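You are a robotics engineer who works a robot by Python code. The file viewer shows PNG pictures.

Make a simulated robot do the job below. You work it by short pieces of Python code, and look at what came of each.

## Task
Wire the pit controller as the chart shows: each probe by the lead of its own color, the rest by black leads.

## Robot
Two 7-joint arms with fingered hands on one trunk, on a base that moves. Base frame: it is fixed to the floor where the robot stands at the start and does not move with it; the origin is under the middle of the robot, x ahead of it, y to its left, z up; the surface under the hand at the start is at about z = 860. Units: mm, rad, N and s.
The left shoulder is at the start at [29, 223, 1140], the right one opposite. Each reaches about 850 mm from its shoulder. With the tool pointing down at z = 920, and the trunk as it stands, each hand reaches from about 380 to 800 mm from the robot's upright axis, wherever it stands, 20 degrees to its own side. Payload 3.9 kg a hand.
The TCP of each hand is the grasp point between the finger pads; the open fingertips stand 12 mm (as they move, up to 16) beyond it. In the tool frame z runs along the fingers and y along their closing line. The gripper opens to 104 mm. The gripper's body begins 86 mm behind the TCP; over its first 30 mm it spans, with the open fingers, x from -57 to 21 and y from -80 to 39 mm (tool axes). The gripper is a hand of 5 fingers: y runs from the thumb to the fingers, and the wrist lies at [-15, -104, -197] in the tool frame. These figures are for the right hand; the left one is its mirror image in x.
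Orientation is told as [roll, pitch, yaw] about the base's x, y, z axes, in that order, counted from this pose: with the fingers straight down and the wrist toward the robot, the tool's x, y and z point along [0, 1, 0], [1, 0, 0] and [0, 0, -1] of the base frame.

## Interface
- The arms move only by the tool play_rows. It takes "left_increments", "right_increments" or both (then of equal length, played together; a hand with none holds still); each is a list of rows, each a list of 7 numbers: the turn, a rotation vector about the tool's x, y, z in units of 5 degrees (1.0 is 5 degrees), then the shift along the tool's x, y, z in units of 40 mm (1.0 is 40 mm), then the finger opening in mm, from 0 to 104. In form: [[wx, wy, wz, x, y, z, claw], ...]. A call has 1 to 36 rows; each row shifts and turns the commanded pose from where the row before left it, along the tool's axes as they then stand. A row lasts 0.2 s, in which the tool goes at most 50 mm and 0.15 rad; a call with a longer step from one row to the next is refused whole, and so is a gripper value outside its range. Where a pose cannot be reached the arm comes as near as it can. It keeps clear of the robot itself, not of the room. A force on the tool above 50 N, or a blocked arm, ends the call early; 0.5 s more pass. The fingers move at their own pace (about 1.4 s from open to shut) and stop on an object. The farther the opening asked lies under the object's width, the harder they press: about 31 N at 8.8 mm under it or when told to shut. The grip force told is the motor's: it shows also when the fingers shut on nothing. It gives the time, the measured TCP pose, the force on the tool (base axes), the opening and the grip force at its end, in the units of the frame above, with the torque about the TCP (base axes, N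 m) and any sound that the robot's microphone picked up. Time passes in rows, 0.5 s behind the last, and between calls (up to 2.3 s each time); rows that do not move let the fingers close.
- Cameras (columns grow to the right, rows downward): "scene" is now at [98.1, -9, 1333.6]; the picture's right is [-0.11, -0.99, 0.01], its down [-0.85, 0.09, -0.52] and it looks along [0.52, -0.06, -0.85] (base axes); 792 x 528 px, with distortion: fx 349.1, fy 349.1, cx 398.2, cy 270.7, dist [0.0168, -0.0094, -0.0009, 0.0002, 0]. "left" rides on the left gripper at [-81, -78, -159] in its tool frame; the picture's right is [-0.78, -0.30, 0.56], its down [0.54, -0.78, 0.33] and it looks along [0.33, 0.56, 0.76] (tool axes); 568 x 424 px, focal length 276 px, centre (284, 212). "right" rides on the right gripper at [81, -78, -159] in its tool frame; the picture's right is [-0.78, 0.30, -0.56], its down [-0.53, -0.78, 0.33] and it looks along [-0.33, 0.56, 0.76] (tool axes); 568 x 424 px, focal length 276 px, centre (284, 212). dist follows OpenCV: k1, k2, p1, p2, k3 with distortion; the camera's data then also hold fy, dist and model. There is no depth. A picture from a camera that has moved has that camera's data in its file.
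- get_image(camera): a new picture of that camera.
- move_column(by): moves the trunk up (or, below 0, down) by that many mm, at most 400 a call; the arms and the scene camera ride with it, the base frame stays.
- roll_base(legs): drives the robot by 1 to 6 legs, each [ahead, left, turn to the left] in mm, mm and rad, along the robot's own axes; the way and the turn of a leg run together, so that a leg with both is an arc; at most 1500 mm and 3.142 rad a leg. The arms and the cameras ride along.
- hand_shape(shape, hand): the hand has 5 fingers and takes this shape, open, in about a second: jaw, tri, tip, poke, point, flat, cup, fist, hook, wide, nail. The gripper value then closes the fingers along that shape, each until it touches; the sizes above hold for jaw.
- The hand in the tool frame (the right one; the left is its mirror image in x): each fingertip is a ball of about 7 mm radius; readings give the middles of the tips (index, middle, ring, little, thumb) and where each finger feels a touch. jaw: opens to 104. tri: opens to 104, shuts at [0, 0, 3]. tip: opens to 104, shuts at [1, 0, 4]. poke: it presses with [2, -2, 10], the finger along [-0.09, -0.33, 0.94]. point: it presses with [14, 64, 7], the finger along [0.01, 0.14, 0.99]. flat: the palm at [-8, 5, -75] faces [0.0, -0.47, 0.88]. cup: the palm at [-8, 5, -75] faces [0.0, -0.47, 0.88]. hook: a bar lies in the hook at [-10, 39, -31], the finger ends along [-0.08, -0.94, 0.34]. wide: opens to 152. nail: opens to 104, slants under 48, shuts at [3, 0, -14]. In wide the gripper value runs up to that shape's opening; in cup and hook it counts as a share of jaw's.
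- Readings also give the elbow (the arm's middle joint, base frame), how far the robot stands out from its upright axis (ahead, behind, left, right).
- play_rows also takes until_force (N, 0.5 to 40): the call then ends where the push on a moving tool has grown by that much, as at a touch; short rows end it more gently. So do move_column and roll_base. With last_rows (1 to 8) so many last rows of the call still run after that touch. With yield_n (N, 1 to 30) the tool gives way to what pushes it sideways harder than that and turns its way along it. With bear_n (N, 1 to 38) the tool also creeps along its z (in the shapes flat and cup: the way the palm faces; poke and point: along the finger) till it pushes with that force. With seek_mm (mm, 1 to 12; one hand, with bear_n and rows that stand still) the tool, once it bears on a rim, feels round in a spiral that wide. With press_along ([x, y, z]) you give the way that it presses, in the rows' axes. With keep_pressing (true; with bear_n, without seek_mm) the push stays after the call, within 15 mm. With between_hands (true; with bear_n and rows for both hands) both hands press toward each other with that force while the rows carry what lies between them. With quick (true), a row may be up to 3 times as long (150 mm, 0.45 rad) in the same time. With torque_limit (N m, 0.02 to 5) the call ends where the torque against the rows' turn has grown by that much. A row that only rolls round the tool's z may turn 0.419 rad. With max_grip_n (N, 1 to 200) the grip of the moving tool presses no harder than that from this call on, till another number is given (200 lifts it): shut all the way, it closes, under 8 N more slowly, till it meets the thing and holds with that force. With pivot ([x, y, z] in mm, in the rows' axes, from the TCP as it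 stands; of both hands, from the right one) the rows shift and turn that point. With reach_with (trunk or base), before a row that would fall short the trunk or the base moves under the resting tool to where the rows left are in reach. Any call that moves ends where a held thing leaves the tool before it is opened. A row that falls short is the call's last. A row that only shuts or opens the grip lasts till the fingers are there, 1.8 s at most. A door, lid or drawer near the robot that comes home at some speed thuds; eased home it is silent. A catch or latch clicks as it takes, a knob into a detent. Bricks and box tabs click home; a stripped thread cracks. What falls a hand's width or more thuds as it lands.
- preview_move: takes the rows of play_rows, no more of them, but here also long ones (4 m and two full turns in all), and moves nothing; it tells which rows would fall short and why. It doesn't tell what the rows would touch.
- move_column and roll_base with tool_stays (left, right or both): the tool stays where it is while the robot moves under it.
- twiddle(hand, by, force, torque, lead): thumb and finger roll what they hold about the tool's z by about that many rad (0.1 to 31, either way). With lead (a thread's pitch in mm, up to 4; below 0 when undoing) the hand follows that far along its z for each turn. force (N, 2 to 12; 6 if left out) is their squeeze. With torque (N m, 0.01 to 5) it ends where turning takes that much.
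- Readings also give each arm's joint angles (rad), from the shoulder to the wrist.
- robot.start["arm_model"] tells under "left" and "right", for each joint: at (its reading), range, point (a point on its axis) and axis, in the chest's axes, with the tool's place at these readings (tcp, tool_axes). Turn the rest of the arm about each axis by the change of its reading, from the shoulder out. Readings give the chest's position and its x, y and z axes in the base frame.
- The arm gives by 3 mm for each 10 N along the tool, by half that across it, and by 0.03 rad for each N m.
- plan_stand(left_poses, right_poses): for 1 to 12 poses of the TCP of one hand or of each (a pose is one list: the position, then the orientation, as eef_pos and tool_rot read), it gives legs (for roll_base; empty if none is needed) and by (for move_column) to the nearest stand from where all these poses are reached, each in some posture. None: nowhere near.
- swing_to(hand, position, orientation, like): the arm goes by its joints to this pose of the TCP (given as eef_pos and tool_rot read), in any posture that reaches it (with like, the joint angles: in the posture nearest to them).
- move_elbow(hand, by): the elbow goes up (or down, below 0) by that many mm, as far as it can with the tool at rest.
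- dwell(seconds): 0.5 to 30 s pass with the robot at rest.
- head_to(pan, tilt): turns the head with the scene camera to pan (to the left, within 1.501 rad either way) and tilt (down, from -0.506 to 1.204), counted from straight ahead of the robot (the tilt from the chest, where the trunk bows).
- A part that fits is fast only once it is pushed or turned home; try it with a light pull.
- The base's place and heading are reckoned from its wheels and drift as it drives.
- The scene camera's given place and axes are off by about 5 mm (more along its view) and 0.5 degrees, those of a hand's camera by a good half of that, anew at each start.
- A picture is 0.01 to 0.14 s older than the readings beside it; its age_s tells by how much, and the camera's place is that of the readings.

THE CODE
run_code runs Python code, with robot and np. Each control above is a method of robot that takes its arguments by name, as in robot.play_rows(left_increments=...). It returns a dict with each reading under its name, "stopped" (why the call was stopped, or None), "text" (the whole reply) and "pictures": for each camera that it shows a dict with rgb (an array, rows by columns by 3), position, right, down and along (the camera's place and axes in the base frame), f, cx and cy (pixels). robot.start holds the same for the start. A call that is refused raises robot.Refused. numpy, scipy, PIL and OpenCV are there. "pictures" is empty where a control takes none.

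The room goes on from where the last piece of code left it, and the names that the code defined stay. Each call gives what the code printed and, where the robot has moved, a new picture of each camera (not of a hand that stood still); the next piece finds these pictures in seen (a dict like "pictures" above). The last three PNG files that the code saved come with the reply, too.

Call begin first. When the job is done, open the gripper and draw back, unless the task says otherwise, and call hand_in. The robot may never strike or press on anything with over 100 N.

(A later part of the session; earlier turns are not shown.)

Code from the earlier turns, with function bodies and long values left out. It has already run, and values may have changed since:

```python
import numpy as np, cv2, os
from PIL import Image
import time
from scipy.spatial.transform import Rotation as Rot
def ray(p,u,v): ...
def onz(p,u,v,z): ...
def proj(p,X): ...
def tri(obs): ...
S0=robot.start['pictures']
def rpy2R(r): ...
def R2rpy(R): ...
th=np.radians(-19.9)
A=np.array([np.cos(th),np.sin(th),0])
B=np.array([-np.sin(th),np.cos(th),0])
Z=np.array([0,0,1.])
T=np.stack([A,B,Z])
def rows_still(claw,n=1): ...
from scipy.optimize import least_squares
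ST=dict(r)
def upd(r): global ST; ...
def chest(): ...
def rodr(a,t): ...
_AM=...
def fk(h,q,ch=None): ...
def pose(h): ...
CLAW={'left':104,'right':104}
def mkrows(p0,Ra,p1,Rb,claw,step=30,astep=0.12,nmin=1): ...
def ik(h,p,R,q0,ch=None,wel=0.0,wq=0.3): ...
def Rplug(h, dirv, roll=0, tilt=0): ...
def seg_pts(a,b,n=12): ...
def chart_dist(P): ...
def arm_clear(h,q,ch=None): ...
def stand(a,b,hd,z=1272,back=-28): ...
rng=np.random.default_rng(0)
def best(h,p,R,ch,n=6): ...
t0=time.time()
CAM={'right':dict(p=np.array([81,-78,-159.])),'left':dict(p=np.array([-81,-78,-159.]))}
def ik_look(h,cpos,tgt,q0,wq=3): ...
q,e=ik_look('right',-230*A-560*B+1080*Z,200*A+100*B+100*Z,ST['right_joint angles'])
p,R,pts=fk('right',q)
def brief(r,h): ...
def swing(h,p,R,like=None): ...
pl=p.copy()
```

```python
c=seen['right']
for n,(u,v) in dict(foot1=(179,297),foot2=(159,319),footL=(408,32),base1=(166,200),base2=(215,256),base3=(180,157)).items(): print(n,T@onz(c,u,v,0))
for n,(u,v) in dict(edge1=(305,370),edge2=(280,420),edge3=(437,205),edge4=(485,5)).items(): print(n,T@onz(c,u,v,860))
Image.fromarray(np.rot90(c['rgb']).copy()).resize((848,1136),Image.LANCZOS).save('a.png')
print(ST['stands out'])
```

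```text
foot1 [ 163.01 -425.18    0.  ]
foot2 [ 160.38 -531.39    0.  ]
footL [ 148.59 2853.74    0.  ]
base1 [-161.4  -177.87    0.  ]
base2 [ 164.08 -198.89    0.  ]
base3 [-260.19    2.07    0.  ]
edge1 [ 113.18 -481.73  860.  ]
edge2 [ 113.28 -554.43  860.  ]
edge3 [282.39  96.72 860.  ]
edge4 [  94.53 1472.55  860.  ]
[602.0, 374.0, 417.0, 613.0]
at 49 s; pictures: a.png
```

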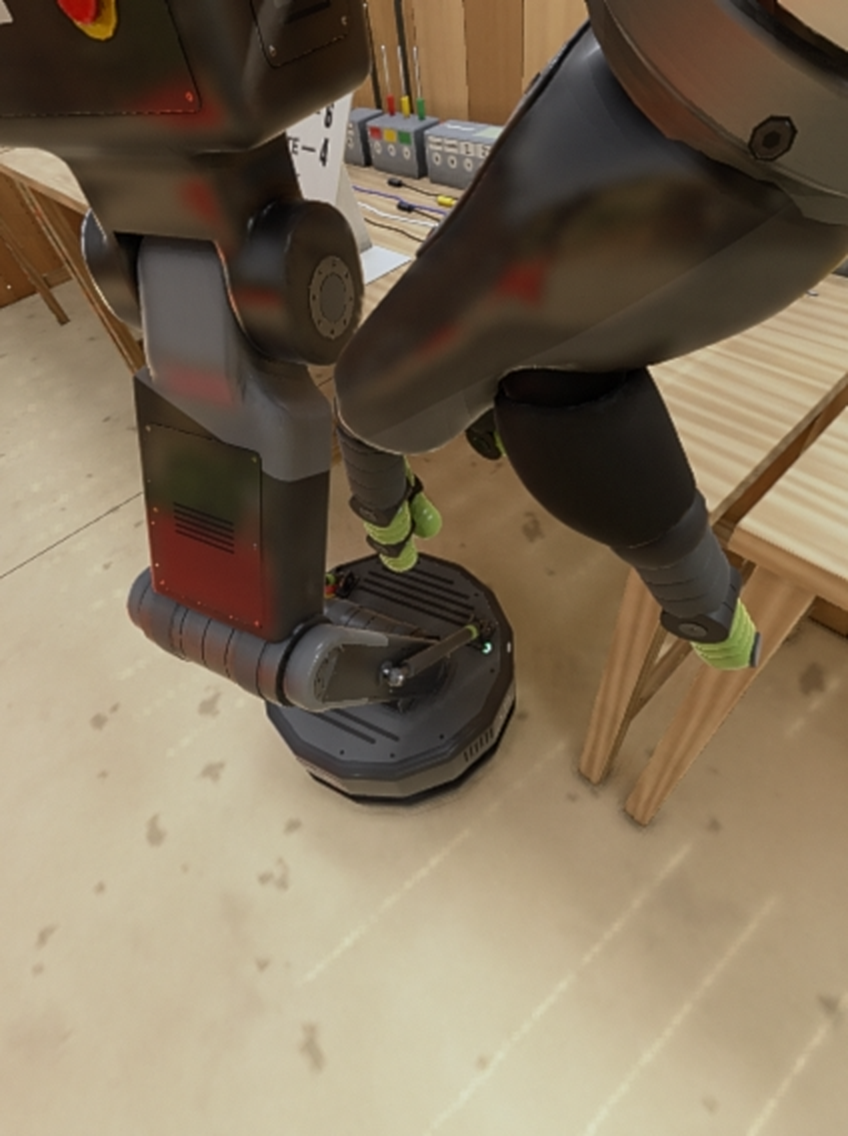

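```python
r=swing('right',-0*A-600*B+1200*Z,rpy2R([-0.1,0.1,0.9]),like=ST['right_joint angles'])
r=swing('right',np.array([440,-300,1250.]),rpy2R([0,0,0]),like=[1.573, 0.995, -0.836, 1.857, -1.855, 1.819, -2.443])
r=upd(robot.roll_base(legs=[[0,0,-0.347],[0,110,0]]))
print(r['text'])
r=upd(robot.head_to(pan=0,tilt=0.85))
```

```text
stop None | T [  -0.08 -600.27 1200.8 ] rpy [-0.096, 0.101, 0.904] F [-0.37 -0.45  0.4 ] w 101.1 g 0.0 q [2.916, 1.098, 0.386, 1.426, 0.841, 2.011, -0.688]
stop None | T [ 515.4  -132.58 1249.6 ] rpy [0.001, 0.0, 0.0] F [1.04 0.06 0.3 ] w 101.1 g 0.1 q [1.682, 1.133, -1.086, 1.976, -1.777, 1.651, -2.358]
time_s: 65.3
left_eef_pos: [586.8, 63.9, 1289.2]
left_tool_rot: [0.0, -0.003, -0.35]
left_ft_force: [-0.6, 0.0, 0.9]
left_ft_torque: [0.0, -0.01, -0.02]
left_gripper_width: 102.4
left_grasp_force: 0.2
left_shape: tri
left_fingertips: [[-7.3, 58.0, 2.9], [9.6, 59.2, 4.4], [25.1, -7.9, -55.2], [37.1, -9.4, -61.9], [0.2, -60.4, 2.3]]
left_joint angles: [1.491, 0.4, -0.682, 1.597, 0.84, -2.016, 0.716]
left_elbow: [451.1, 314.4, 1257.9]
right_eef_pos: [347.1, -329.4, 1250.3]
right_tool_rot: [-0.001, 0.001, -0.355]
right_ft_force: [0.2, 0.2, 0.6]
right_ft_torque: [-0.01, 0.0, -0.01]
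right_gripper_width: 101.1
right_grasp_force: 0.1
right_shape: tri
right_fingertips: [[8.8, 58.2, 2.5], [-9.2, 59.1, 4.0], [-24.9, -7.4, -55.1], [-36.3, -8.4, -61.9], [0.3, -58.5, 2.0]]
right_joint angles: [1.682, 1.133, -1.086, 1.976, -1.777, 1.651, -2.36]
right_elbow: [17.3, -431.4, 1296.3]
trunk travel left (down, up): [-383.0, 9.0]
robot x, y, heading: [36.9, 105.1, -0.349]
stands out: [604.0, 307.0, 415.0, 589.0]
chest position: [10.9, 112.2, 1268.5]
chest axes: [[0.9388, -0.3446, -0.0021], [0.3446, 0.9388, 0.0016], [0.0015, -0.0022, 1.0]]
head pan, tilt: [-0.298, 0.801]
at 67 s; pictures: scene, right, left
```

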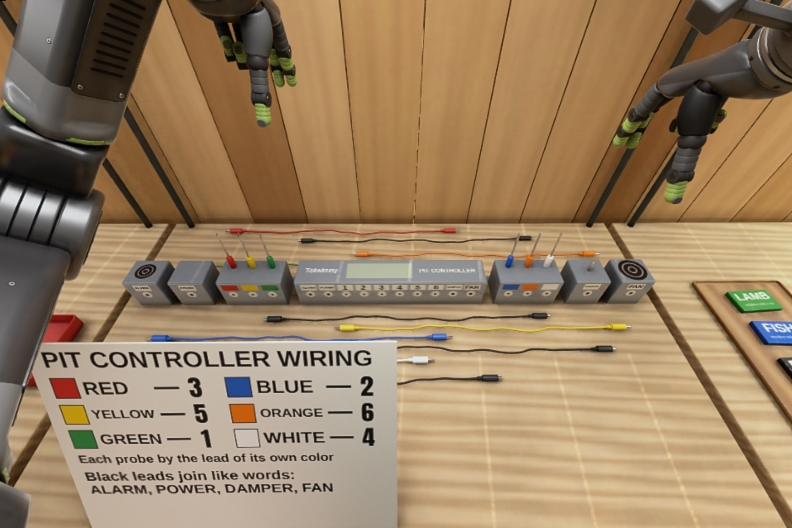

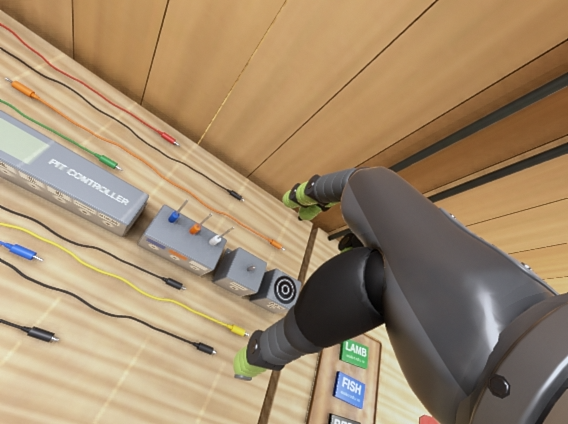

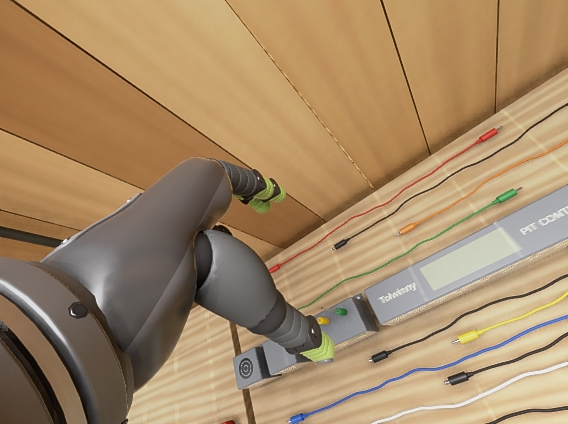

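```python
r=upd(robot.head_to(pan=0,tilt=-0.1))
Image.fromarray(robot.get_image(camera='scene')['pictures']['scene']['rgb']).save('a.png')
r=upd(robot.head_to(pan=0,tilt=0.85))
qL=np.array(ST['left_joint angles']);qT=np.array([1.682, 1.133, -1.086, 1.976, -1.777, 1.651, -2.36])
for t in np.linspace(0,1,9):
    q=qL+(qT-qL)*t;p,R,pts=fk('left',q);print(t,T@p,T@pts[5],T@pts[3],T@(p+R@CAM['left']['p']))
print(T@pose('right')[0])
```

```text
0.0 [ 527.14  260.92 1290.35] [ 422.1   276.6  1487.29] [ 318.72  448.2  1259.88] [ 448.19  181.14 1449.05]
0.125 [ 608.87  301.19 1379.05] [ 412.91  294.91 1486.84] [ 307.41  475.14 1267.21] [ 449.05  207.78 1438.32]
0.25 [ 624.98  335.31 1506.52] [ 403.38  313.14 1484.99] [ 293.56  500.99 1274.04] [ 468.17  255.69 1423.73]
0.375 [ 570.61  322.97 1618.23] [ 393.49  331.39 1481.79] [ 277.28  525.53 1280.18] [ 490.82  321.03 1441.  ]
0.5 [ 485.52  258.27 1654.02] [ 383.14  349.7  1477.34] [ 258.72  548.57 1285.47] [ 485.04  371.94 1496.35]
0.625 [ 426.24  185.12 1588.62] [ 372.23  368.07 1471.7 ] [ 238.06  569.91 1289.77] [ 443.27  374.87 1550.07]
0.75 [ 420.49  171.12 1454.17] [ 360.66  386.44 1464.93] [ 215.48  589.38 1292.93] [ 394.4   336.86 1552.31]
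0.875 [ 443.37  254.36 1321.39] [ 348.29  404.71 1457.09] [ 191.21  606.82 1294.86] [ 368.6   307.05 1492.9 ]
1.0 [ 439.49  408.09 1250.91] [ 335.04  422.7  1448.24] [ 165.47  622.06 1295.45] [ 361.13  327.56 1409.53]
[ 438.73 -191.07 1250.4 ]
at 70 s; pictures: scene, a.png
```

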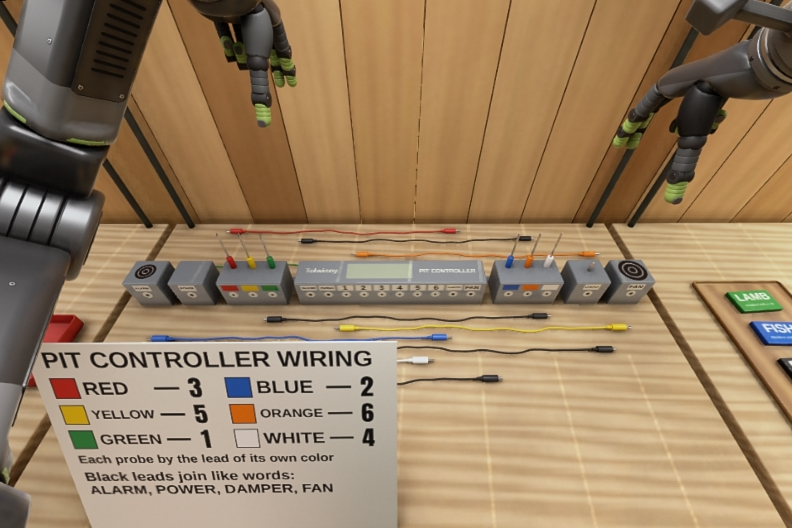

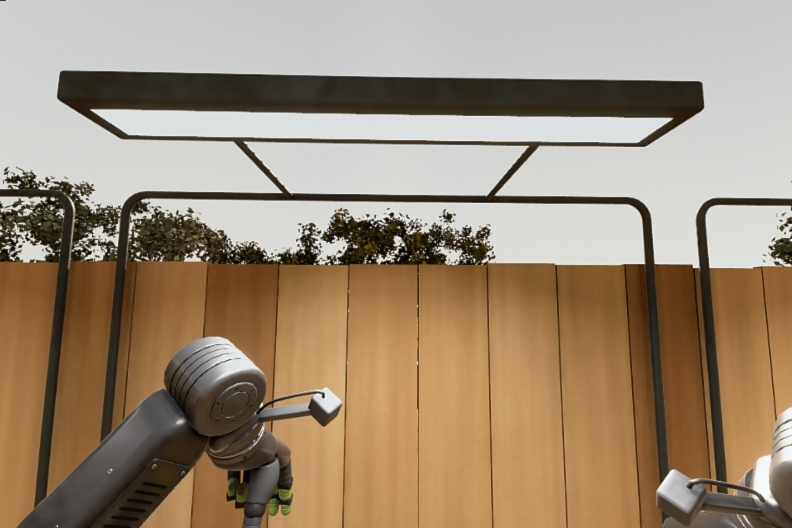

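```python
Rd=rpy2R([0,0,th])
qa,e=ik('left',470*A+330*B+1130*Z,Rd,[1.6,0.9,-1.7,1.8,1.3,-1.5,0.9],wq=3);print(qa,e)
qb=qa.copy();qb[4]-=np.pi;qb[5]*=-1;qb[6]-=np.pi
path=[qL+(qa-qL)*t for t in (0.5,1)]+[qa+(qb-qa)*t for t in np.linspace(0,1,7)[1:]]
for q in path:
    p,R,pts=fk('left',q);print(q,T@p,T@pts[5],T@pts[3],T@(p+R@CAM['left']['p']),round(arm_clear('left',q)),round(chart_dist(p[None])[0]))
```

```text
[ 1.71  1.01 -1.54  2.06  1.14 -1.36  1.1 ] 0.024091291583108385
[ 1.6   0.7  -1.11  1.83  0.99 -1.69  0.91] [ 526.02  289.28 1238.35] [ 396.78  289.29 1420.99] [ 273.31  530.54 1285.34] [ 427.2   197.14 1378.09] 160 273
[ 1.71  1.01 -1.54  2.06  1.14 -1.36  1.1 ] [ 470.01  330.   1130.01] [ 365.57  345.01 1327.32] [ 202.79  598.72 1295.96] [ 391.82  249.69 1288.81] 182 192
[ 1.71  1.01 -1.54  2.06  0.61 -0.9   0.58] [ 560.41  304.19 1225.25] [ 365.55  345.   1327.34] [ 202.79  598.72 1295.96] [ 373.47  263.63 1259.72] 182 300
[ 1.71  1.01 -1.54  2.06  0.09 -0.45  0.05] [ 566.11  246.09 1333.76] [ 365.51  344.98 1327.35] [ 202.79  598.72 1295.96] [ 409.82  310.07 1237.52] 182 356
[ 1.71  1.01 -1.54  2.06 -0.44  0.   -0.47] [ 497.43  169.61 1370.92] [ 365.48  344.96 1327.33] [ 202.79  598.72 1295.96] [ 462.8   340.72 1285.45] 182 330
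[ 1.71  1.01 -1.54  2.06 -0.96  0.45 -0.99] [ 426.01  131.65 1297.38] [ 365.46  344.94 1327.3 ] [ 202.79  598.72 1295.96] [ 461.71  312.85 1358.01] 182 227
[ 1.71  1.01 -1.54  2.06 -1.48  0.9  -1.52] [ 421.42  187.94 1178.02] [ 365.46  344.94 1327.27] [ 202.79  598.72 1295.96] [ 416.02  257.52 1359.43] 182 153
[ 1.71  1.01 -1.54  2.06 -2.01  1.36 -2.04] [ 469.92  330.08 1129.93] [ 365.47  344.94 1327.23] [ 202.79  598.72 1295.96] [ 391.72  249.76 1288.72] 182 192
at 70 s; pictures: none, as the robot has not moved
```

```python
for q in path:
    p,R,pts=fk('left',q)
    r=swing('left',p,R,like=q)
    if r['stopped'] or np.abs(np.array(r['left_joint angles'])-q).max()>0.6: print('deviates');break
```

```text
stop None | T [ 525.5   289.03 1239.1 ] rpy [0.087, -0.13, -0.364] F [-0.12 -0.26 -0.5 ] w 102.4 g 0.1 q [1.553, 0.696, -1.063, 1.845, 0.956, -1.71, 0.901]
stop None | T [ 468.61  330.44 1135.2 ] rpy [0.0, 0.001, -0.346] F [-0.27 -0.42 -0.5 ] w 102.4 g 0.1 q [1.639, 1.014, -1.466, 2.073, 1.112, -1.382, 1.093]
stop None | T [ 558.05  307.51 1236.2 ] rpy [0.651, -0.461, -1.125] F [-0.01  0.32  0.  ] w 102.4 g 0.1 q [1.761, 1.018, -1.578, 2.065, 0.639, -0.894, 0.581]
stop None | T [ 565.95  246.03 1343.2 ] rpy [1.618, -0.109, -1.892] F [ 0.89 -0.1   0.7 ] w 102.4 g 0.1 q [1.761, 1.009, -1.59, 2.059, 0.073, -0.445, 0.099]
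stop None | T [ 498.15  169.8  1380.5 ] rpy [2.44, 0.681, -1.954] F [ 0.08 -0.5   0.8 ] w 102.4 g 0.0 q [1.728, 1.009, -1.555, 2.065, -0.508, -0.009, -0.391]
stop None | T [ 425.58  131.72 1304.5 ] rpy [-2.1, 1.02, -0.817] F [-0.42  0.27  0.4 ] w 102.4 g 0.0 q [1.822, 1.007, -1.674, 2.065, -0.838, 0.403, -1.091]
stop None | T [ 419.35  188.28 1189.3 ] rpy [-0.869, 0.445, -0.282] F [ 0.67 -0.08 -0.2 ] w 102.4 g 0.0 q [1.658, 1.007, -1.473, 2.065, -1.496, 0.937, -1.513]
stop None | T [ 469.22  331.4  1143.3 ] rpy [-0.006, 0.002, -0.348] F [-0.25  1.29 -1.1 ] w 102.4 g 0.0 q [1.686, 1.012, -1.499, 2.063, -2.0, 1.372, -2.053]
at 83 s; pictures: scene, left
```

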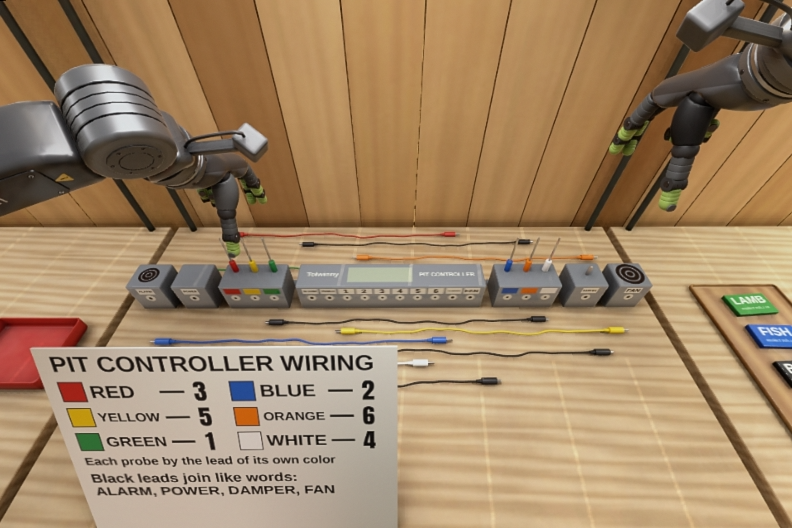

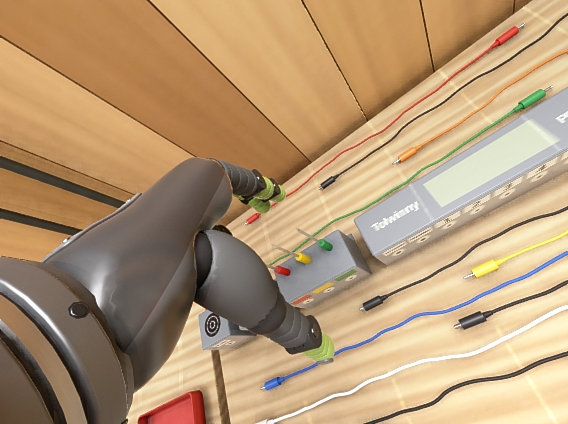

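```python
print(ST['chest position'],ST['chest axes'],ST['trunk travel left (down, up)'])
def W(a,b,z): return a*A+b*B+z*Z
def play(h,rows,**kw):
    return upd(robot.play_rows(**{h+'_increments':rows},**kw))
def go(h,p,R=None,claw=None,step=30,astep=0.12,quiet=False,tail=0,**kw):
    p0,Ra=pose(h)
    if R is None:R=Ra
    if claw is not None: CLAW[h]=claw
    rows=mkrows(p0,Ra,np.array(p,float),R,CLAW[h],step,astep)+rows_still(CLAW[h],tail)
    for i in range(0,len(rows),36):
        r=play(h,rows[i:i+36],**kw)
        if r['stopped']:break
    if not quiet or r['stopped']:
        brief(r,h)
        p1,R1=pose(h);print('   err',T@(p1-p),np.degrees(Rot.from_matrix(R1@R.T).as_rotvec())@T.T,'clear',round(arm_clear(h,ST[h+'_joint angles'])))
    return r
def Ry(yaw_deg,h=None,tilt=0,roll=0):
    # table-relative yaw; tilt>0 turns the camera-side x axis upward (hand leans back from the pin); roll about tool x
    R=rpy2R([0,0,th+np.radians(yaw_deg)])
    sg=1 if h=='right' else -1
    return R@Rot.from_rotvec([0,sg*np.radians(tilt),0]).as_matrix()@Rot.from_rotvec([np.radians(roll),0,0]).as_matrix()
def shot(h):
    c=dict(robot.get_image(camera=h)['pictures'][h])
    if h!='scene':
        c['hand']=h;c['tp'],c['tR']=pose(h);c['q']=np.array(ST[h+'_joint angles']);c['ch']=chest();c['tips']=np.array(ST[h+'_fingertips'])
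    return c
print(T@Ry(-90,'right',30))
r=go('right',W(400,-150,1050),Ry(-90,'right',30),claw=20)
```

```text
[11.4, 113.8, 1280.2] [[0.9388, -0.3445, -0.001], [0.3445, 0.9388, 0.0002], [0.0009, -0.0006, 1.0]] [-393.0, -2.0]
[[ 0.87  0.    0.5 ]
 [ 0.   -1.    0.  ]
 [ 0.5   0.   -0.87]]
stop None | T [ 400.85 -149.27 1049.7 ] rpy [0.528, 0.001, -1.918] F [0.05 0.44 0.4 ] w 19.9 g 0.1 q [1.56, 0.822, -1.82, 2.304, -2.269, 2.016, 0.033]
   err [ 0.85  0.73 -0.3 ] [ 0.06 -0.25  0.01] clear 175
at 87 s; pictures: scene, right
```

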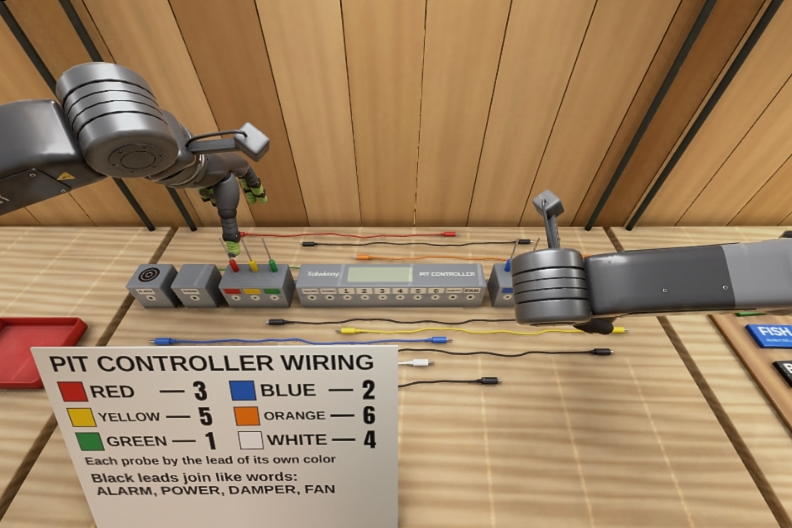

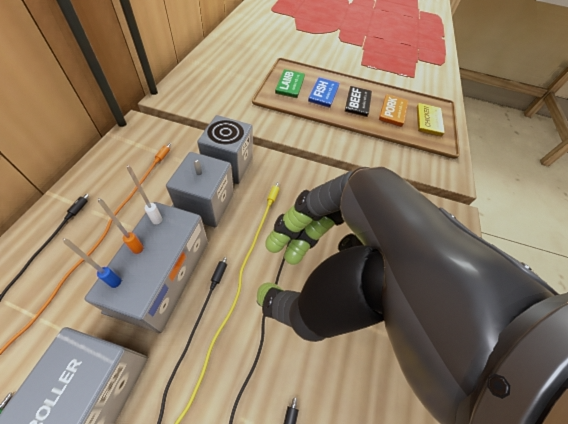

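```python
SV={'right':[],'left':[]}
def montage(cs,name,cols=2,scale=1.0):
    ims=[c['rgb'] if isinstance(c,dict) else c for c in cs]
    while len(ims)%cols: ims.append(np.zeros_like(ims[0]))
    M=np.vstack([np.hstack(ims[i:i+cols]) for i in range(0,len(ims),cols)])
    if scale!=1:M=cv2.resize(M,None,fx=scale,fy=scale,interpolation=cv2.INTER_CUBIC)
    Image.fromarray(M).save(name)
r=go('right',W(440,-150,1000),Ry(-20,'right',0))
r=go('right',W(450,-150,930),Ry(-20,'right',0))
SV['right'].append(shot('right'))
montage(SV['right'],'a.png',1,2.5)
```

```text
stop None | T [ 437.91 -151.49  998.7 ] rpy [-0.003, 0.001, -0.695] F [ 0.26 -0.44 -0.1 ] w 19.9 g 0.0 q [1.777, 0.988, -2.117, 2.147, -2.368, 1.232, -1.401]
   err [-2.09 -1.49 -1.3 ] [-0.14  0.11  0.08] clear 252
stop None | T [ 452.11 -147.52  929.1 ] rpy [-0.003, 0.001, -0.695] F [ 0.04 -0.41 -0.9 ] w 19.9 g 0.1 q [1.602, 0.906, -2.138, 2.014, -2.524, 1.148, -1.306]
   err [ 2.11  2.48 -0.9 ] [-0.14  0.11  0.08] clear 241
at 92 s; pictures: scene, right, a.png
```

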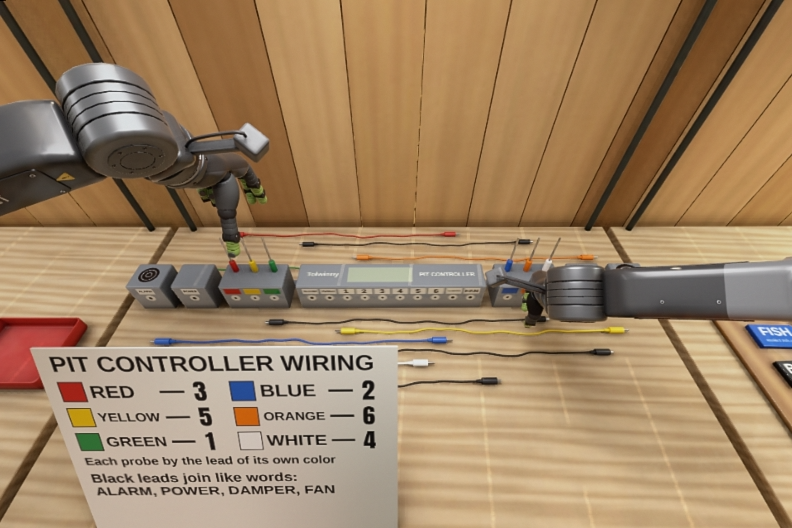

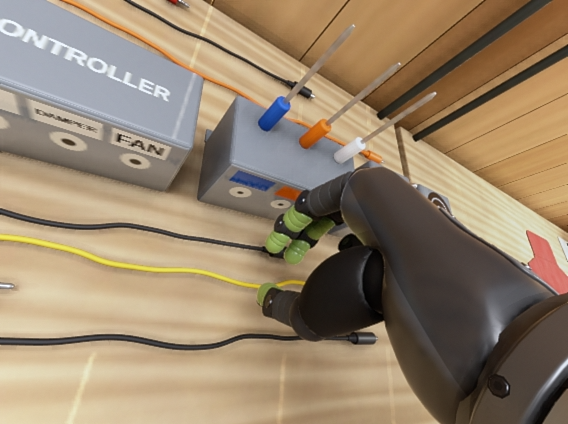

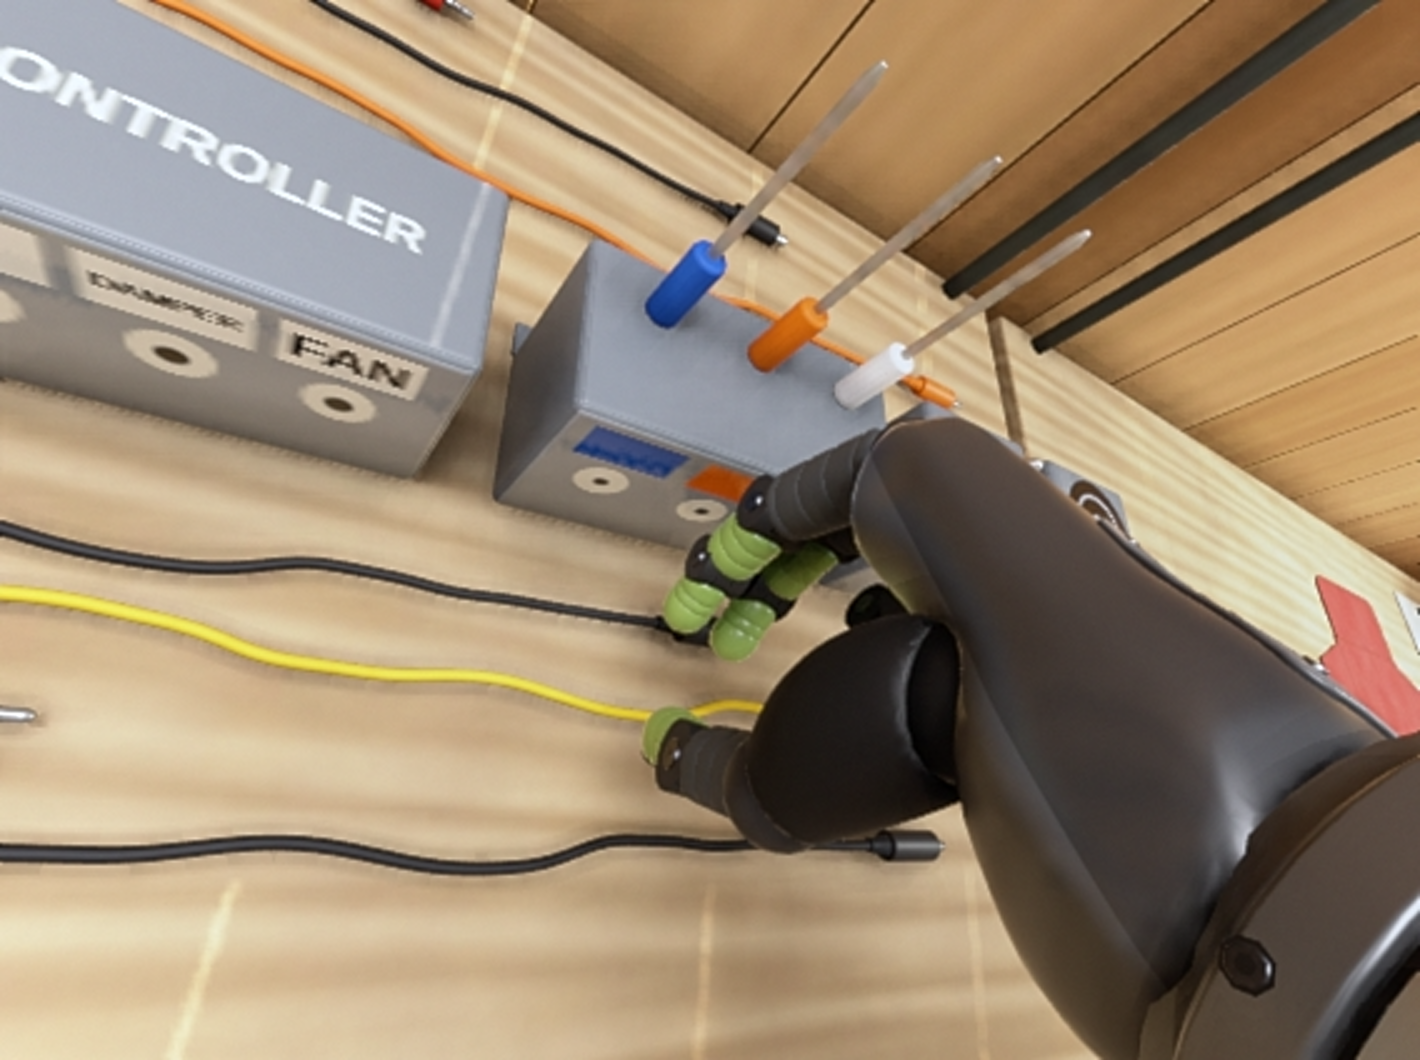

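```python
def camrel(c):
    Rc=np.stack([c['right'],c['down'],c['along']],1)
    return c['tR'].T@(c['position']-c['tp']),np.degrees(Rot.from_matrix((c['tR'].T@Rc)@CAM[c['hand']]['R'].T).as_rotvec())
def dw(t=0.5): return upd(robot.dwell(seconds=t))
print(camrel(SV['right'][0]))
for k in range(2):
    dw(1);c=shot('right');print(T@c['tp'],T@c['position'],camrel(c))
SV['right']=[c]
for (a,b,z,yw,tl,rl) in [(450,-260,930,-20,0,0),(450,-380,930,-10,0,0),(450,-450,930,10,0,0),(450,-330,930,25,0,0),(450,-200,930,25,0,0)]:
    r=go('right',W(a,b,z),Ry(yw,'right',tl,rl),quiet=True)
    c=shot('right');print('a',T@c['tp'],T@c['position'],camrel(c))
    dw(1);c=shot('right');print('b',T@c['tp'],T@c['position'],camrel(c),ST['right_joint angles'],ST['chest position'])
    SV['right'].append(c)
montage(SV['right'],'a.png',3)
```

```text
(array([  79.68,  -80.01, -159.46]), array([ 0.01, -0.04,  0.02]))
[ 452.06 -147.96  932.3 ] [ 405.22  -43.25 1091.  ] (array([  82.01,  -79.87, -158.87]), array([-0.05, -0.07, -0.08]))
[ 452.02 -147.87  932.3 ] [ 405.19  -43.16 1091.  ] (array([  82.01,  -79.87, -158.87]), array([-0.05, -0.07, -0.1 ]))
a [ 447.83 -260.84  926.7 ] [ 403.69 -159.2  1086.1 ] (array([  80.69,  -76.76, -159.01]), array([0.01, 0.08, 0.04]))
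b [ 447.76 -260.66  926.7 ] [ 403.65 -158.79 1086.  ] (array([  80.91,  -76.82, -158.91]), array([-0.01,  0.01,  0.03])) [1.644, 1.197, -2.159, 1.944, -2.498, 0.923, -1.592] [10.0, 114.5, 1271.6]
a [ 451.42 -382.7   929.4 ] [ 385.32 -289.43 1087.2 ] (array([  80.91,  -81.23, -157.56]), array([-0.1 ,  0.01, -0.06]))
b [ 450.88 -382.68  929.3 ] [ 385.09 -289.08 1087.  ] (array([  81.12,  -80.82, -157.62]), array([-0.04, -0.04,  0.02])) [1.7, 1.401, -2.176, 1.682, -2.131, 0.557, -2.307] [10.4, 112.3, 1268.6]
a [ 448.44 -418.24  930.8 ] [ 368.41 -338.19 1087.7 ] (array([  81.18,  -78.87, -156.9 ]), array([-0.05, -0.15,  0.2 ]))
b [ 448.14 -416.53  931.  ] [ 369.52 -336.84 1088.7 ] (array([  80.66,  -77.63, -157.7 ]), array([ 0.04, -0.15, -0.05])) [1.766, 1.4, -2.286, 1.513, -1.604, 0.408, -2.995] [10.3, 113.2, 1275.8]
a [ 448.26 -405.11  931.  ] [ 364.94 -327.43 1087.8 ] (array([  81.14,  -78.15, -157.7 ]), array([ 0.02, -0.  , -0.07]))
b [ 448.19 -404.92  930.5 ] [ 364.91 -327.34 1087.4 ] (array([  81.2 ,  -77.96, -157.8 ]), array([0.03, 0.02, 0.01])) [1.936, 1.356, -2.513, 1.536, -1.55, 0.347, -3.03] [10.9, 113.7, 1277.1]
a [ 451.65 -200.01  928.9 ] [ 346.2  -159.91 1087.3 ] (array([  80.75,  -78.47, -158.56]), array([ 0.12, -0.13,  0.1 ]))
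b [ 451.78 -200.07  928.7 ] [ 346.42 -159.93 1087.3 ] (array([  80.74,  -78.37, -158.76]), array([ 0.14, -0.07,  0.13])) [1.698, 1.187, -2.199, 1.869, -2.039, 0.463, -2.611] [9.7, 113.0, 1268.6]
at 106 s; pictures: scene, right, a.png
```

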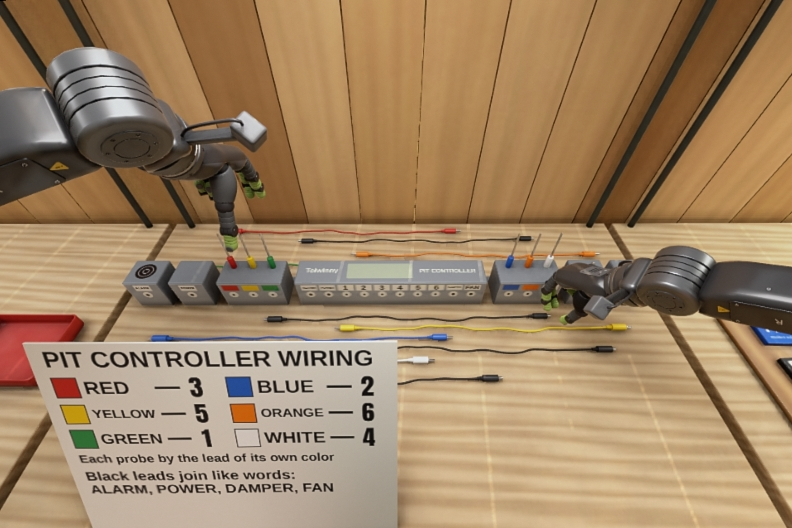

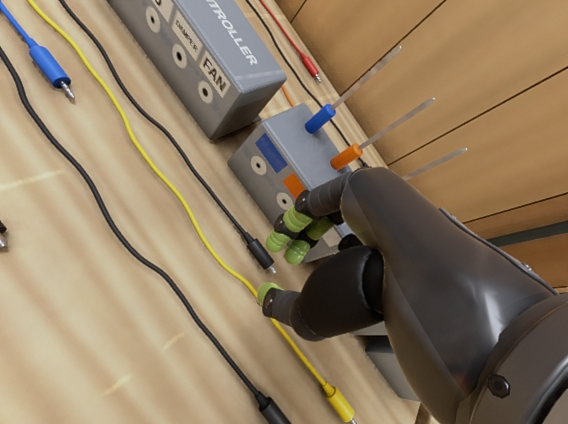

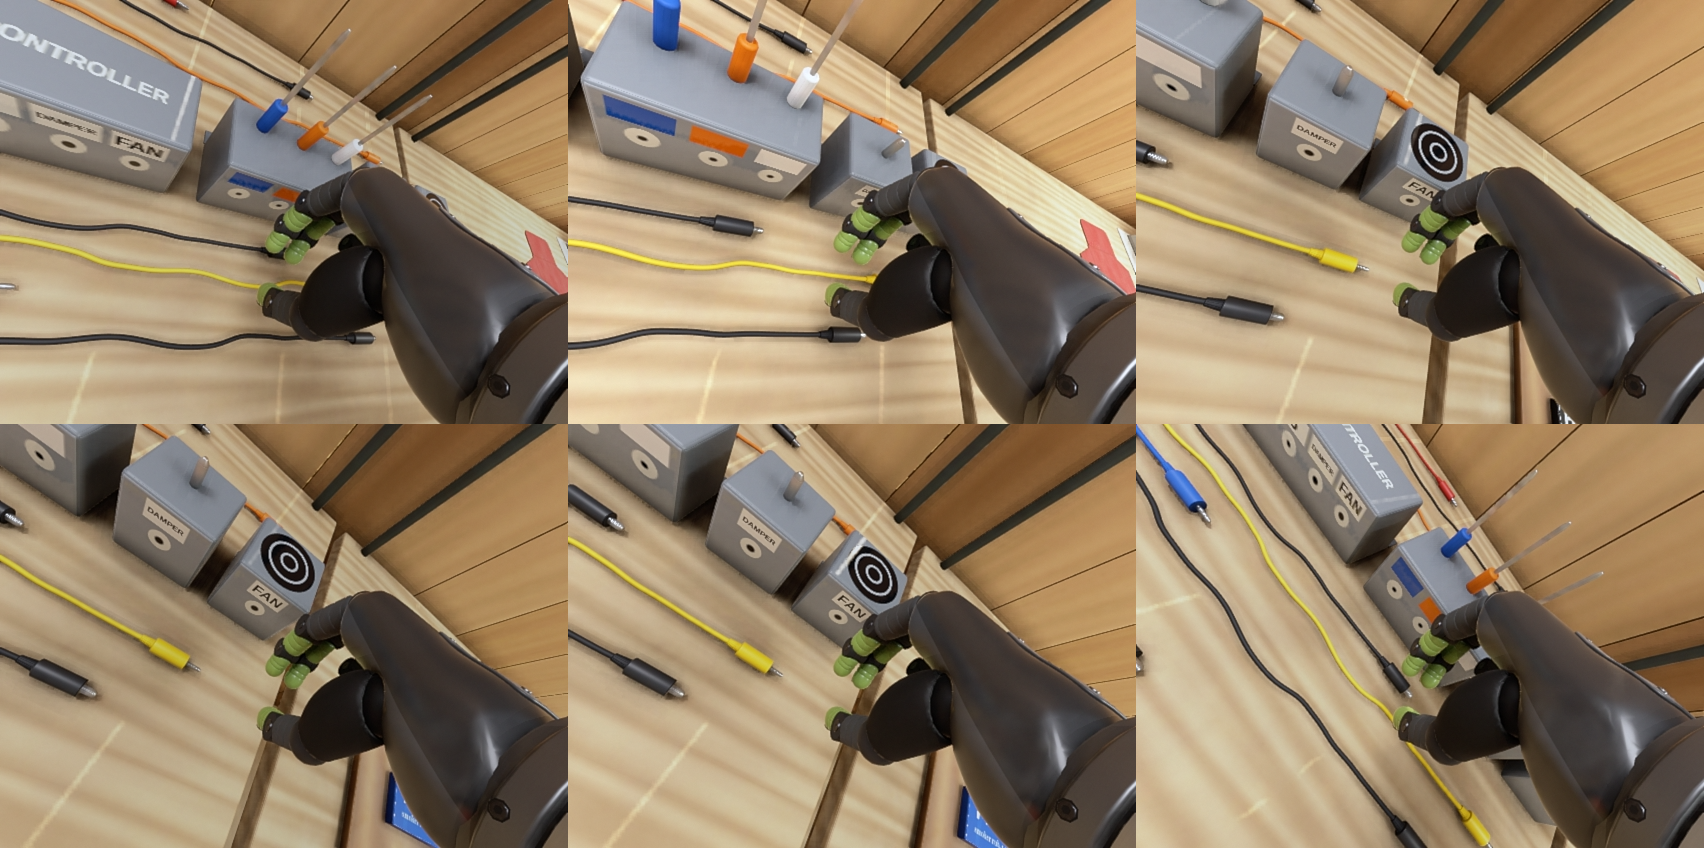

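```python
V=SV['right']
for n,obs in dict(blue=[(V[0],239,193),(V[1],74,138),(V[5],258,165)],orange=[(V[0],279,204),(V[1],145,159),(V[5],283,200)],white=[(V[1],202,176),(V[2],36,87),(V[3],40,31),(V[4],75,40)],
   dampB=[(V[2],173,153),(V[3],159,116),(V[4],183,124)],cFAN=[(V[0],135,163),(V[5],205,92)],cDAMP=[(V[0],68,143),(V[5],179,55)],
   btop=[(V[0],232,163),(V[1],17,75)],bbot=[(V[0],197,199),(V[1],22,153),(V[5],228,162)],
   ptip=[(V[0],350,29),(V[5],401,46)],
   ytip=[(V[2],232,269),(V[3],200,245),(V[4],215,250)],yfront=[(V[2],220,265),(V[3],186,237),(V[4],202,242)],yback=[(V[2],187,255),(V[3],154,220),(V[4],171,225)]).items():
    X,e=tri(obs);print(n,T@X,np.round(e,1))
def crop(c,u,v,r=40,s=8):
    im=c['rgb'];M=np.array([[s,0,-(u-r)*s+(s-1)/2],[0,s,-(v-r)*s+(s-1)/2]],float)
    return cv2.warpAffine(im,M,(2*r*s,2*r*s),flags=cv2.INTER_CUBIC)
montage([crop(V[3],62,252,45,6),crop(V[5],52,70,45,6),crop(V[1],74,138,45,6)],'a.png',3)
```

```text
blue [ 515.68 -126.98  895.49] [0.4 2.1 2.4]
orange [ 516.41 -167.4   895.18] [0.5 1.4 1.3]
white [ 513.96 -206.27  898.12] [0.2 1.3 1.  0.2]
dampB [ 513.31 -292.58  899.63] [1.7 0.7 1. ]
cFAN [518.23 -46.76 891.06] [1.2 1.2]
cDAMP [518.06  -7.4  891.58] [1.4 1.4]
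btop [ 516.02 -102.81  934.3 ] [0.6 0.6]
bbot [ 513.57 -101.48  863.82] [1.8 5.1 5.5]
ptip [ 565.3  -128.73 1026.97] [0.2 0.2]
ytip [ 454.35 -372.9   866.75] [2.1 0.7 1.3]
yfront [ 452.04 -359.42  872.57] [1.5 0.7 0.8]
yback [ 452.69 -332.69  866.91] [1.  1.  0.2]
at 106 s; pictures: a.png
```

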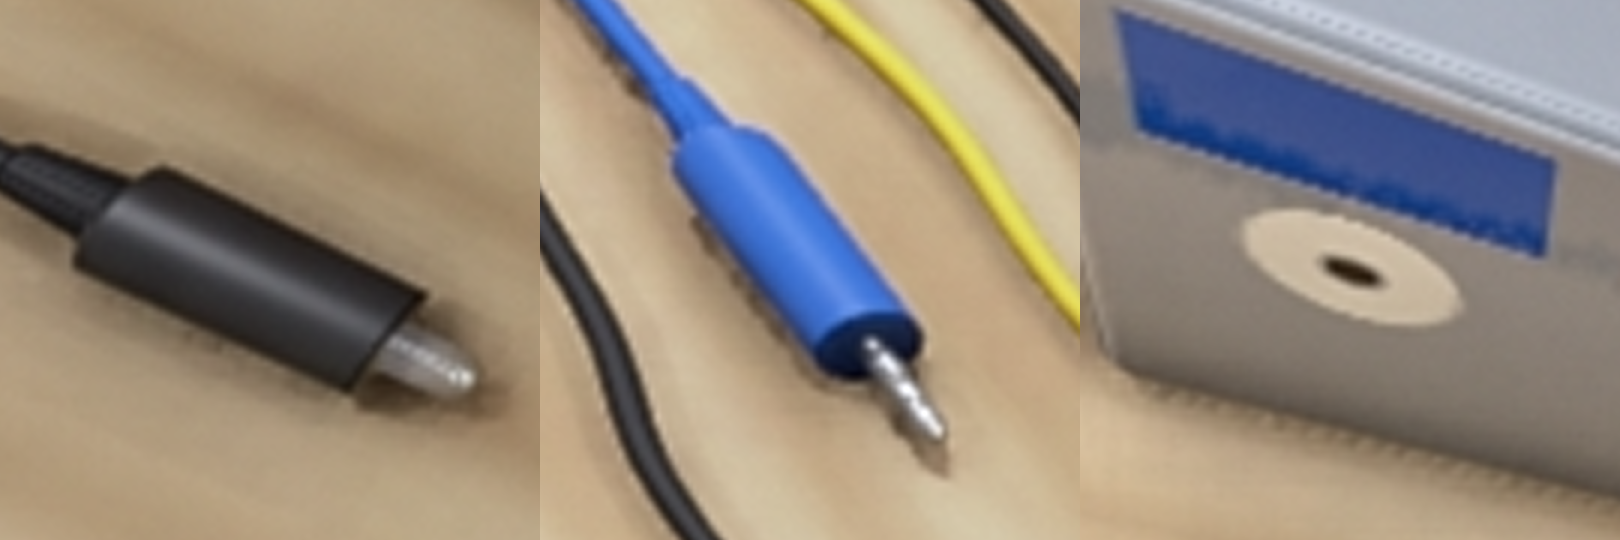

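```python
pv=robot.preview_move(right_increments=mkrows(*pose('right'),W(450,-100,930),Ry(-20,'right'),20));print(pv)
def hand_spheres(h,claw):
    w=claw/2+7;sg=1 if h=='right' else -1
    S=[(9,w,4,8),(-9,w,4,8),(0,-w,3,8),(9,w+10,-18,10),(-9,w+10,-18,10),(0,-w-10,-18,11),(9,max(30,w+12),-45,12),(-9,max(30,w+12),-45,12),(0,-max(35,w+12),-45,18),(0,-40,-75,28),
       (-25,22,-45,12),(-42,18,-50,12),(-17,5,-95,38),(-15,-30,-115,40),(-15,-60,-145,42),(-15,-104,-197,65),(87,-88,-173,32),(45,-90,-170,18)]
    S=np.array(S,float);S[:,0]*=sg;return S
def boxd(Q,lo,hi):
    return np.linalg.norm(np.maximum(0,np.maximum(np.array(lo)-Q,Q-np.array(hi))),axis=1)
WALL=765
def env_clear(h,p,R,claw):
    S=hand_spheres(h,claw);P=p+S[:,:3]@R.T;Q=P@T.T;r=S[:,3]
    d=dict(chart=chart_dist(P)-r,foot=boxd(Q,[120,105,850],[292,540,864])-r,table=Q[:,2]-860-r,wall=WALL-Q[:,0]-r,
      ctrl=boxd(Q,[515,-78,850],[600,325,925])-r,boxR=boxd(Q,[515,-412,850],[600,-100,938])-r,boxL=boxd(Q,[515,345,850],[600,660,938])-r,
      prR=boxd(Q,[553,-215,850],[570,-120,1030])-r,prL=boxd(Q,[550,355,850],[570,465,1032])-r,damp=boxd(Q,[545,-300,850],[565,-282,965])-r)
    return {k:v.min() for k,v in d.items()}
def path_clear(h,p0,Ra,p1,Rb,claw):
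    rv=Rot.from_matrix(Ra.T@Rb).as_rotvec();out={}
    for t in np.linspace(0,1,25):
        e=env_clear(h,p0+(p1-p0)*t,Ra@Rot.from_rotvec(rv*t).as_matrix(),claw)
        for k,v in e.items(): out[k]=min(out.get(k,1e9),v)
    return out
print(path_clear('right',*pose('right'),W(450,-100,930),Ry(-20,'right'),20))
```

```text
{'stopped': None, 'text': 'every row is in reach\nright fingertips at the last pose, as now bent (base frame): [[408.0, -252.0, 927.0], [397.0, -266.0, 927.0], [368.0, -262.0, 987.0], [360.0, -270.0, 993.0], [375.0, -236.0, 928.0]]', 'every row is in reach': '', 'right fingertips at the last pose, as now bent (base frame)': [[408.0, -252.0, 927.0], [397.0, -266.0, 927.0], [368.0, -262.0, 987.0], [360.0, -270.0, 993.0], [375.0, -236.0, 928.0]], 'pictures': {}}
{'chart': np.float64(120.76348149474771), 'foot': np.float64(237.40949582461596), 'table': np.float64(56.742019965477425), 'wall': np.float64(263.77978797485605), 'ctrl': np.float64(38.82332419848232), 'boxR': np.float64(26.059955998902247), 'boxL': np.float64(358.0287406179938), 'prR': np.float64(51.77978797485605), 'prL': np.float64(350.33754951197966), 'damp': np.float64(67.62562873036521)}
at 106 s; pictures: scene
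```

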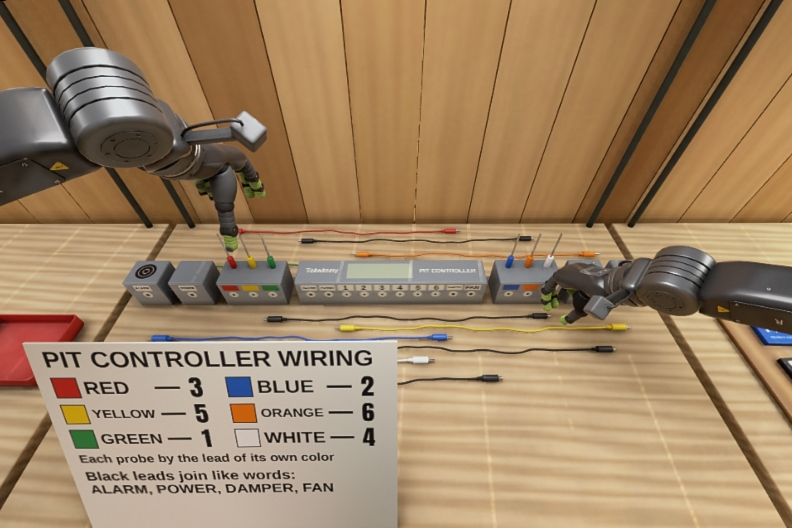

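```python
CMD={}
class Abort(Exception): pass
def go(h,p,R=None,claw=None,step=30,astep=0.12,quiet=False,tail=0,mind=8,ignore=(),usecmd=True,**kw):
    p0,Ra=pose(h)
    if usecmd and h in CMD and np.linalg.norm(CMD[h][0]-p0)<5 and Rot.from_matrix(CMD[h][1].T@Ra).magnitude()<0.03: p0,Ra=CMD[h]
    if R is None:R=Ra
    p=np.array(p,float)
    if claw is not None: CLAW[h]=claw
    pc=path_clear(h,p0,Ra,p,R,CLAW[h]);e0=env_clear(h,p0,Ra,CLAW[h])
    bad={k:round(v) for k,v in pc.items() if v<mind and v<e0[k]-0.5 and k not in ignore}
    if bad: raise Abort('too close %s'%bad)
    rows=mkrows(p0,Ra,p,R,CLAW[h],step,astep)+rows_still(CLAW[h],tail)
    for i in range(0,len(rows),36):
        pv=robot.preview_move(**{h+'_increments':rows[i:i+36]})
        if 'every row is in reach' not in pv['text']: raise Abort(pv['text'])
        r=play(h,rows[i:i+36],**kw)
        if r['stopped']:break
    CMD[h]=(p,R)
    if r['stopped']: CMD.pop(h)
    p1,R1=pose(h);ac=arm_clear(h,ST[h+'_joint angles'])
    if not quiet or r['stopped'] or np.linalg.norm(p1-p)>4 or ac<80:
        brief(r,h)
        print('   err',T@(p1-p),np.degrees(Rot.from_matrix(R1@R.T).as_rotvec())@T.T,'clear',round(ac))
    return r
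r=go('left',W(450,560,1180),Ry(30,'left'),claw=20)
for (a,b,z,yw,tl,rl) in [(450,-100,930,-20,0,0),(450,-20,940,0,0,0),(460,40,930,-30,0,0),(460,100,930,-10,0,0),(460,0,1000,-50,15,0),(450,-120,960,-60,25,0)]:
    r=go('right',W(a,b,z),Ry(yw,'right',tl,rl),quiet=True)
    dw(0.7);c=shot('right');c['cmd']=CMD['right'];print(T@(c['tp']-c['cmd'][0]),camrel(c),ST['right_joint angles'],ST['chest position'],round(arm_clear('right',c['q'])))
    SV['right'].append(c)
montage(SV['right'][6:],'a.png',3)
```

```text
stop None | T [ 450.29  560.54 1178.8 ] rpy [-0.003, 0.002, 0.175] F [-0.69 -0.14 -0.3 ] w 22.1 g 0.0 q [1.717, 1.375, -1.386, 1.885, -1.99, 1.527, -2.157]
   err [ 0.29  0.54 -1.2 ] [-0.21  0.01 -0.07] clear 219
[-0.01 -0.54 -1.1 ] (array([  81.79,  -79.11, -160.27]), array([-0.05, -0.1 ,  0.04])) [1.452, 0.826, -1.915, 2.03, -2.52, 1.325, -1.326] [11.3, 115.1, 1270.2] 193
[0.9  1.26 0.2 ] (array([  79.48,  -79.02, -158.8 ]), array([-0.06,  0.01,  0.05])) [1.477, 0.702, -1.911, 2.021, -2.506, 1.197, -1.531] [11.5, 115.3, 1270.2] 154
[ 0.23 -0.49 -0.9 ] (array([  80.95,  -78.67, -159.41]), array([-0.12, -0.01, -0.01])) [1.377, 0.361, -1.798, 1.791, -2.398, 1.623, -1.087] [12.8, 117.5, 1270.0] 87
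stop None | T [462.37  98.25 929.4 ] rpy [-0.006, -0.004, -0.522] F [-0.27  0.75 -0.3 ] w 19.9 g 0.0 q [1.407, 0.288, -1.836, 1.77, -2.445, 1.438, -1.307]
   err [ 2.37 -1.75 -0.6 ] [-0.38 -0.17 -0.01] clear 77
[ 2.37 -1.75 -0.5 ] (array([  81.62,  -79.28, -160.07]), array([ 0.08, -0.07,  0.09])) [1.405, 0.288, -1.836, 1.77, -2.447, 1.44, -1.306] [12.9, 117.7, 1270.0] 77
[2.28 0.06 0.5 ] (array([  80.42,  -78.82, -158.16]), array([-0.18, -0.06,  0.14])) [1.443, 0.52, -1.7, 1.995, -2.37, 1.759, -0.716] [11.5, 116.5, 1269.9] 111
[ 2.86 -1.4  -0.4 ] (array([  81.2 ,  -79.75, -158.16]), array([-0.02, -0.21, -0.12])) [1.33, 0.89, -1.782, 2.143, -2.655, 1.583, -0.553] [11.0, 116.0, 1269.9] 185
at 123 s; pictures: scene, right, left, a.png
```

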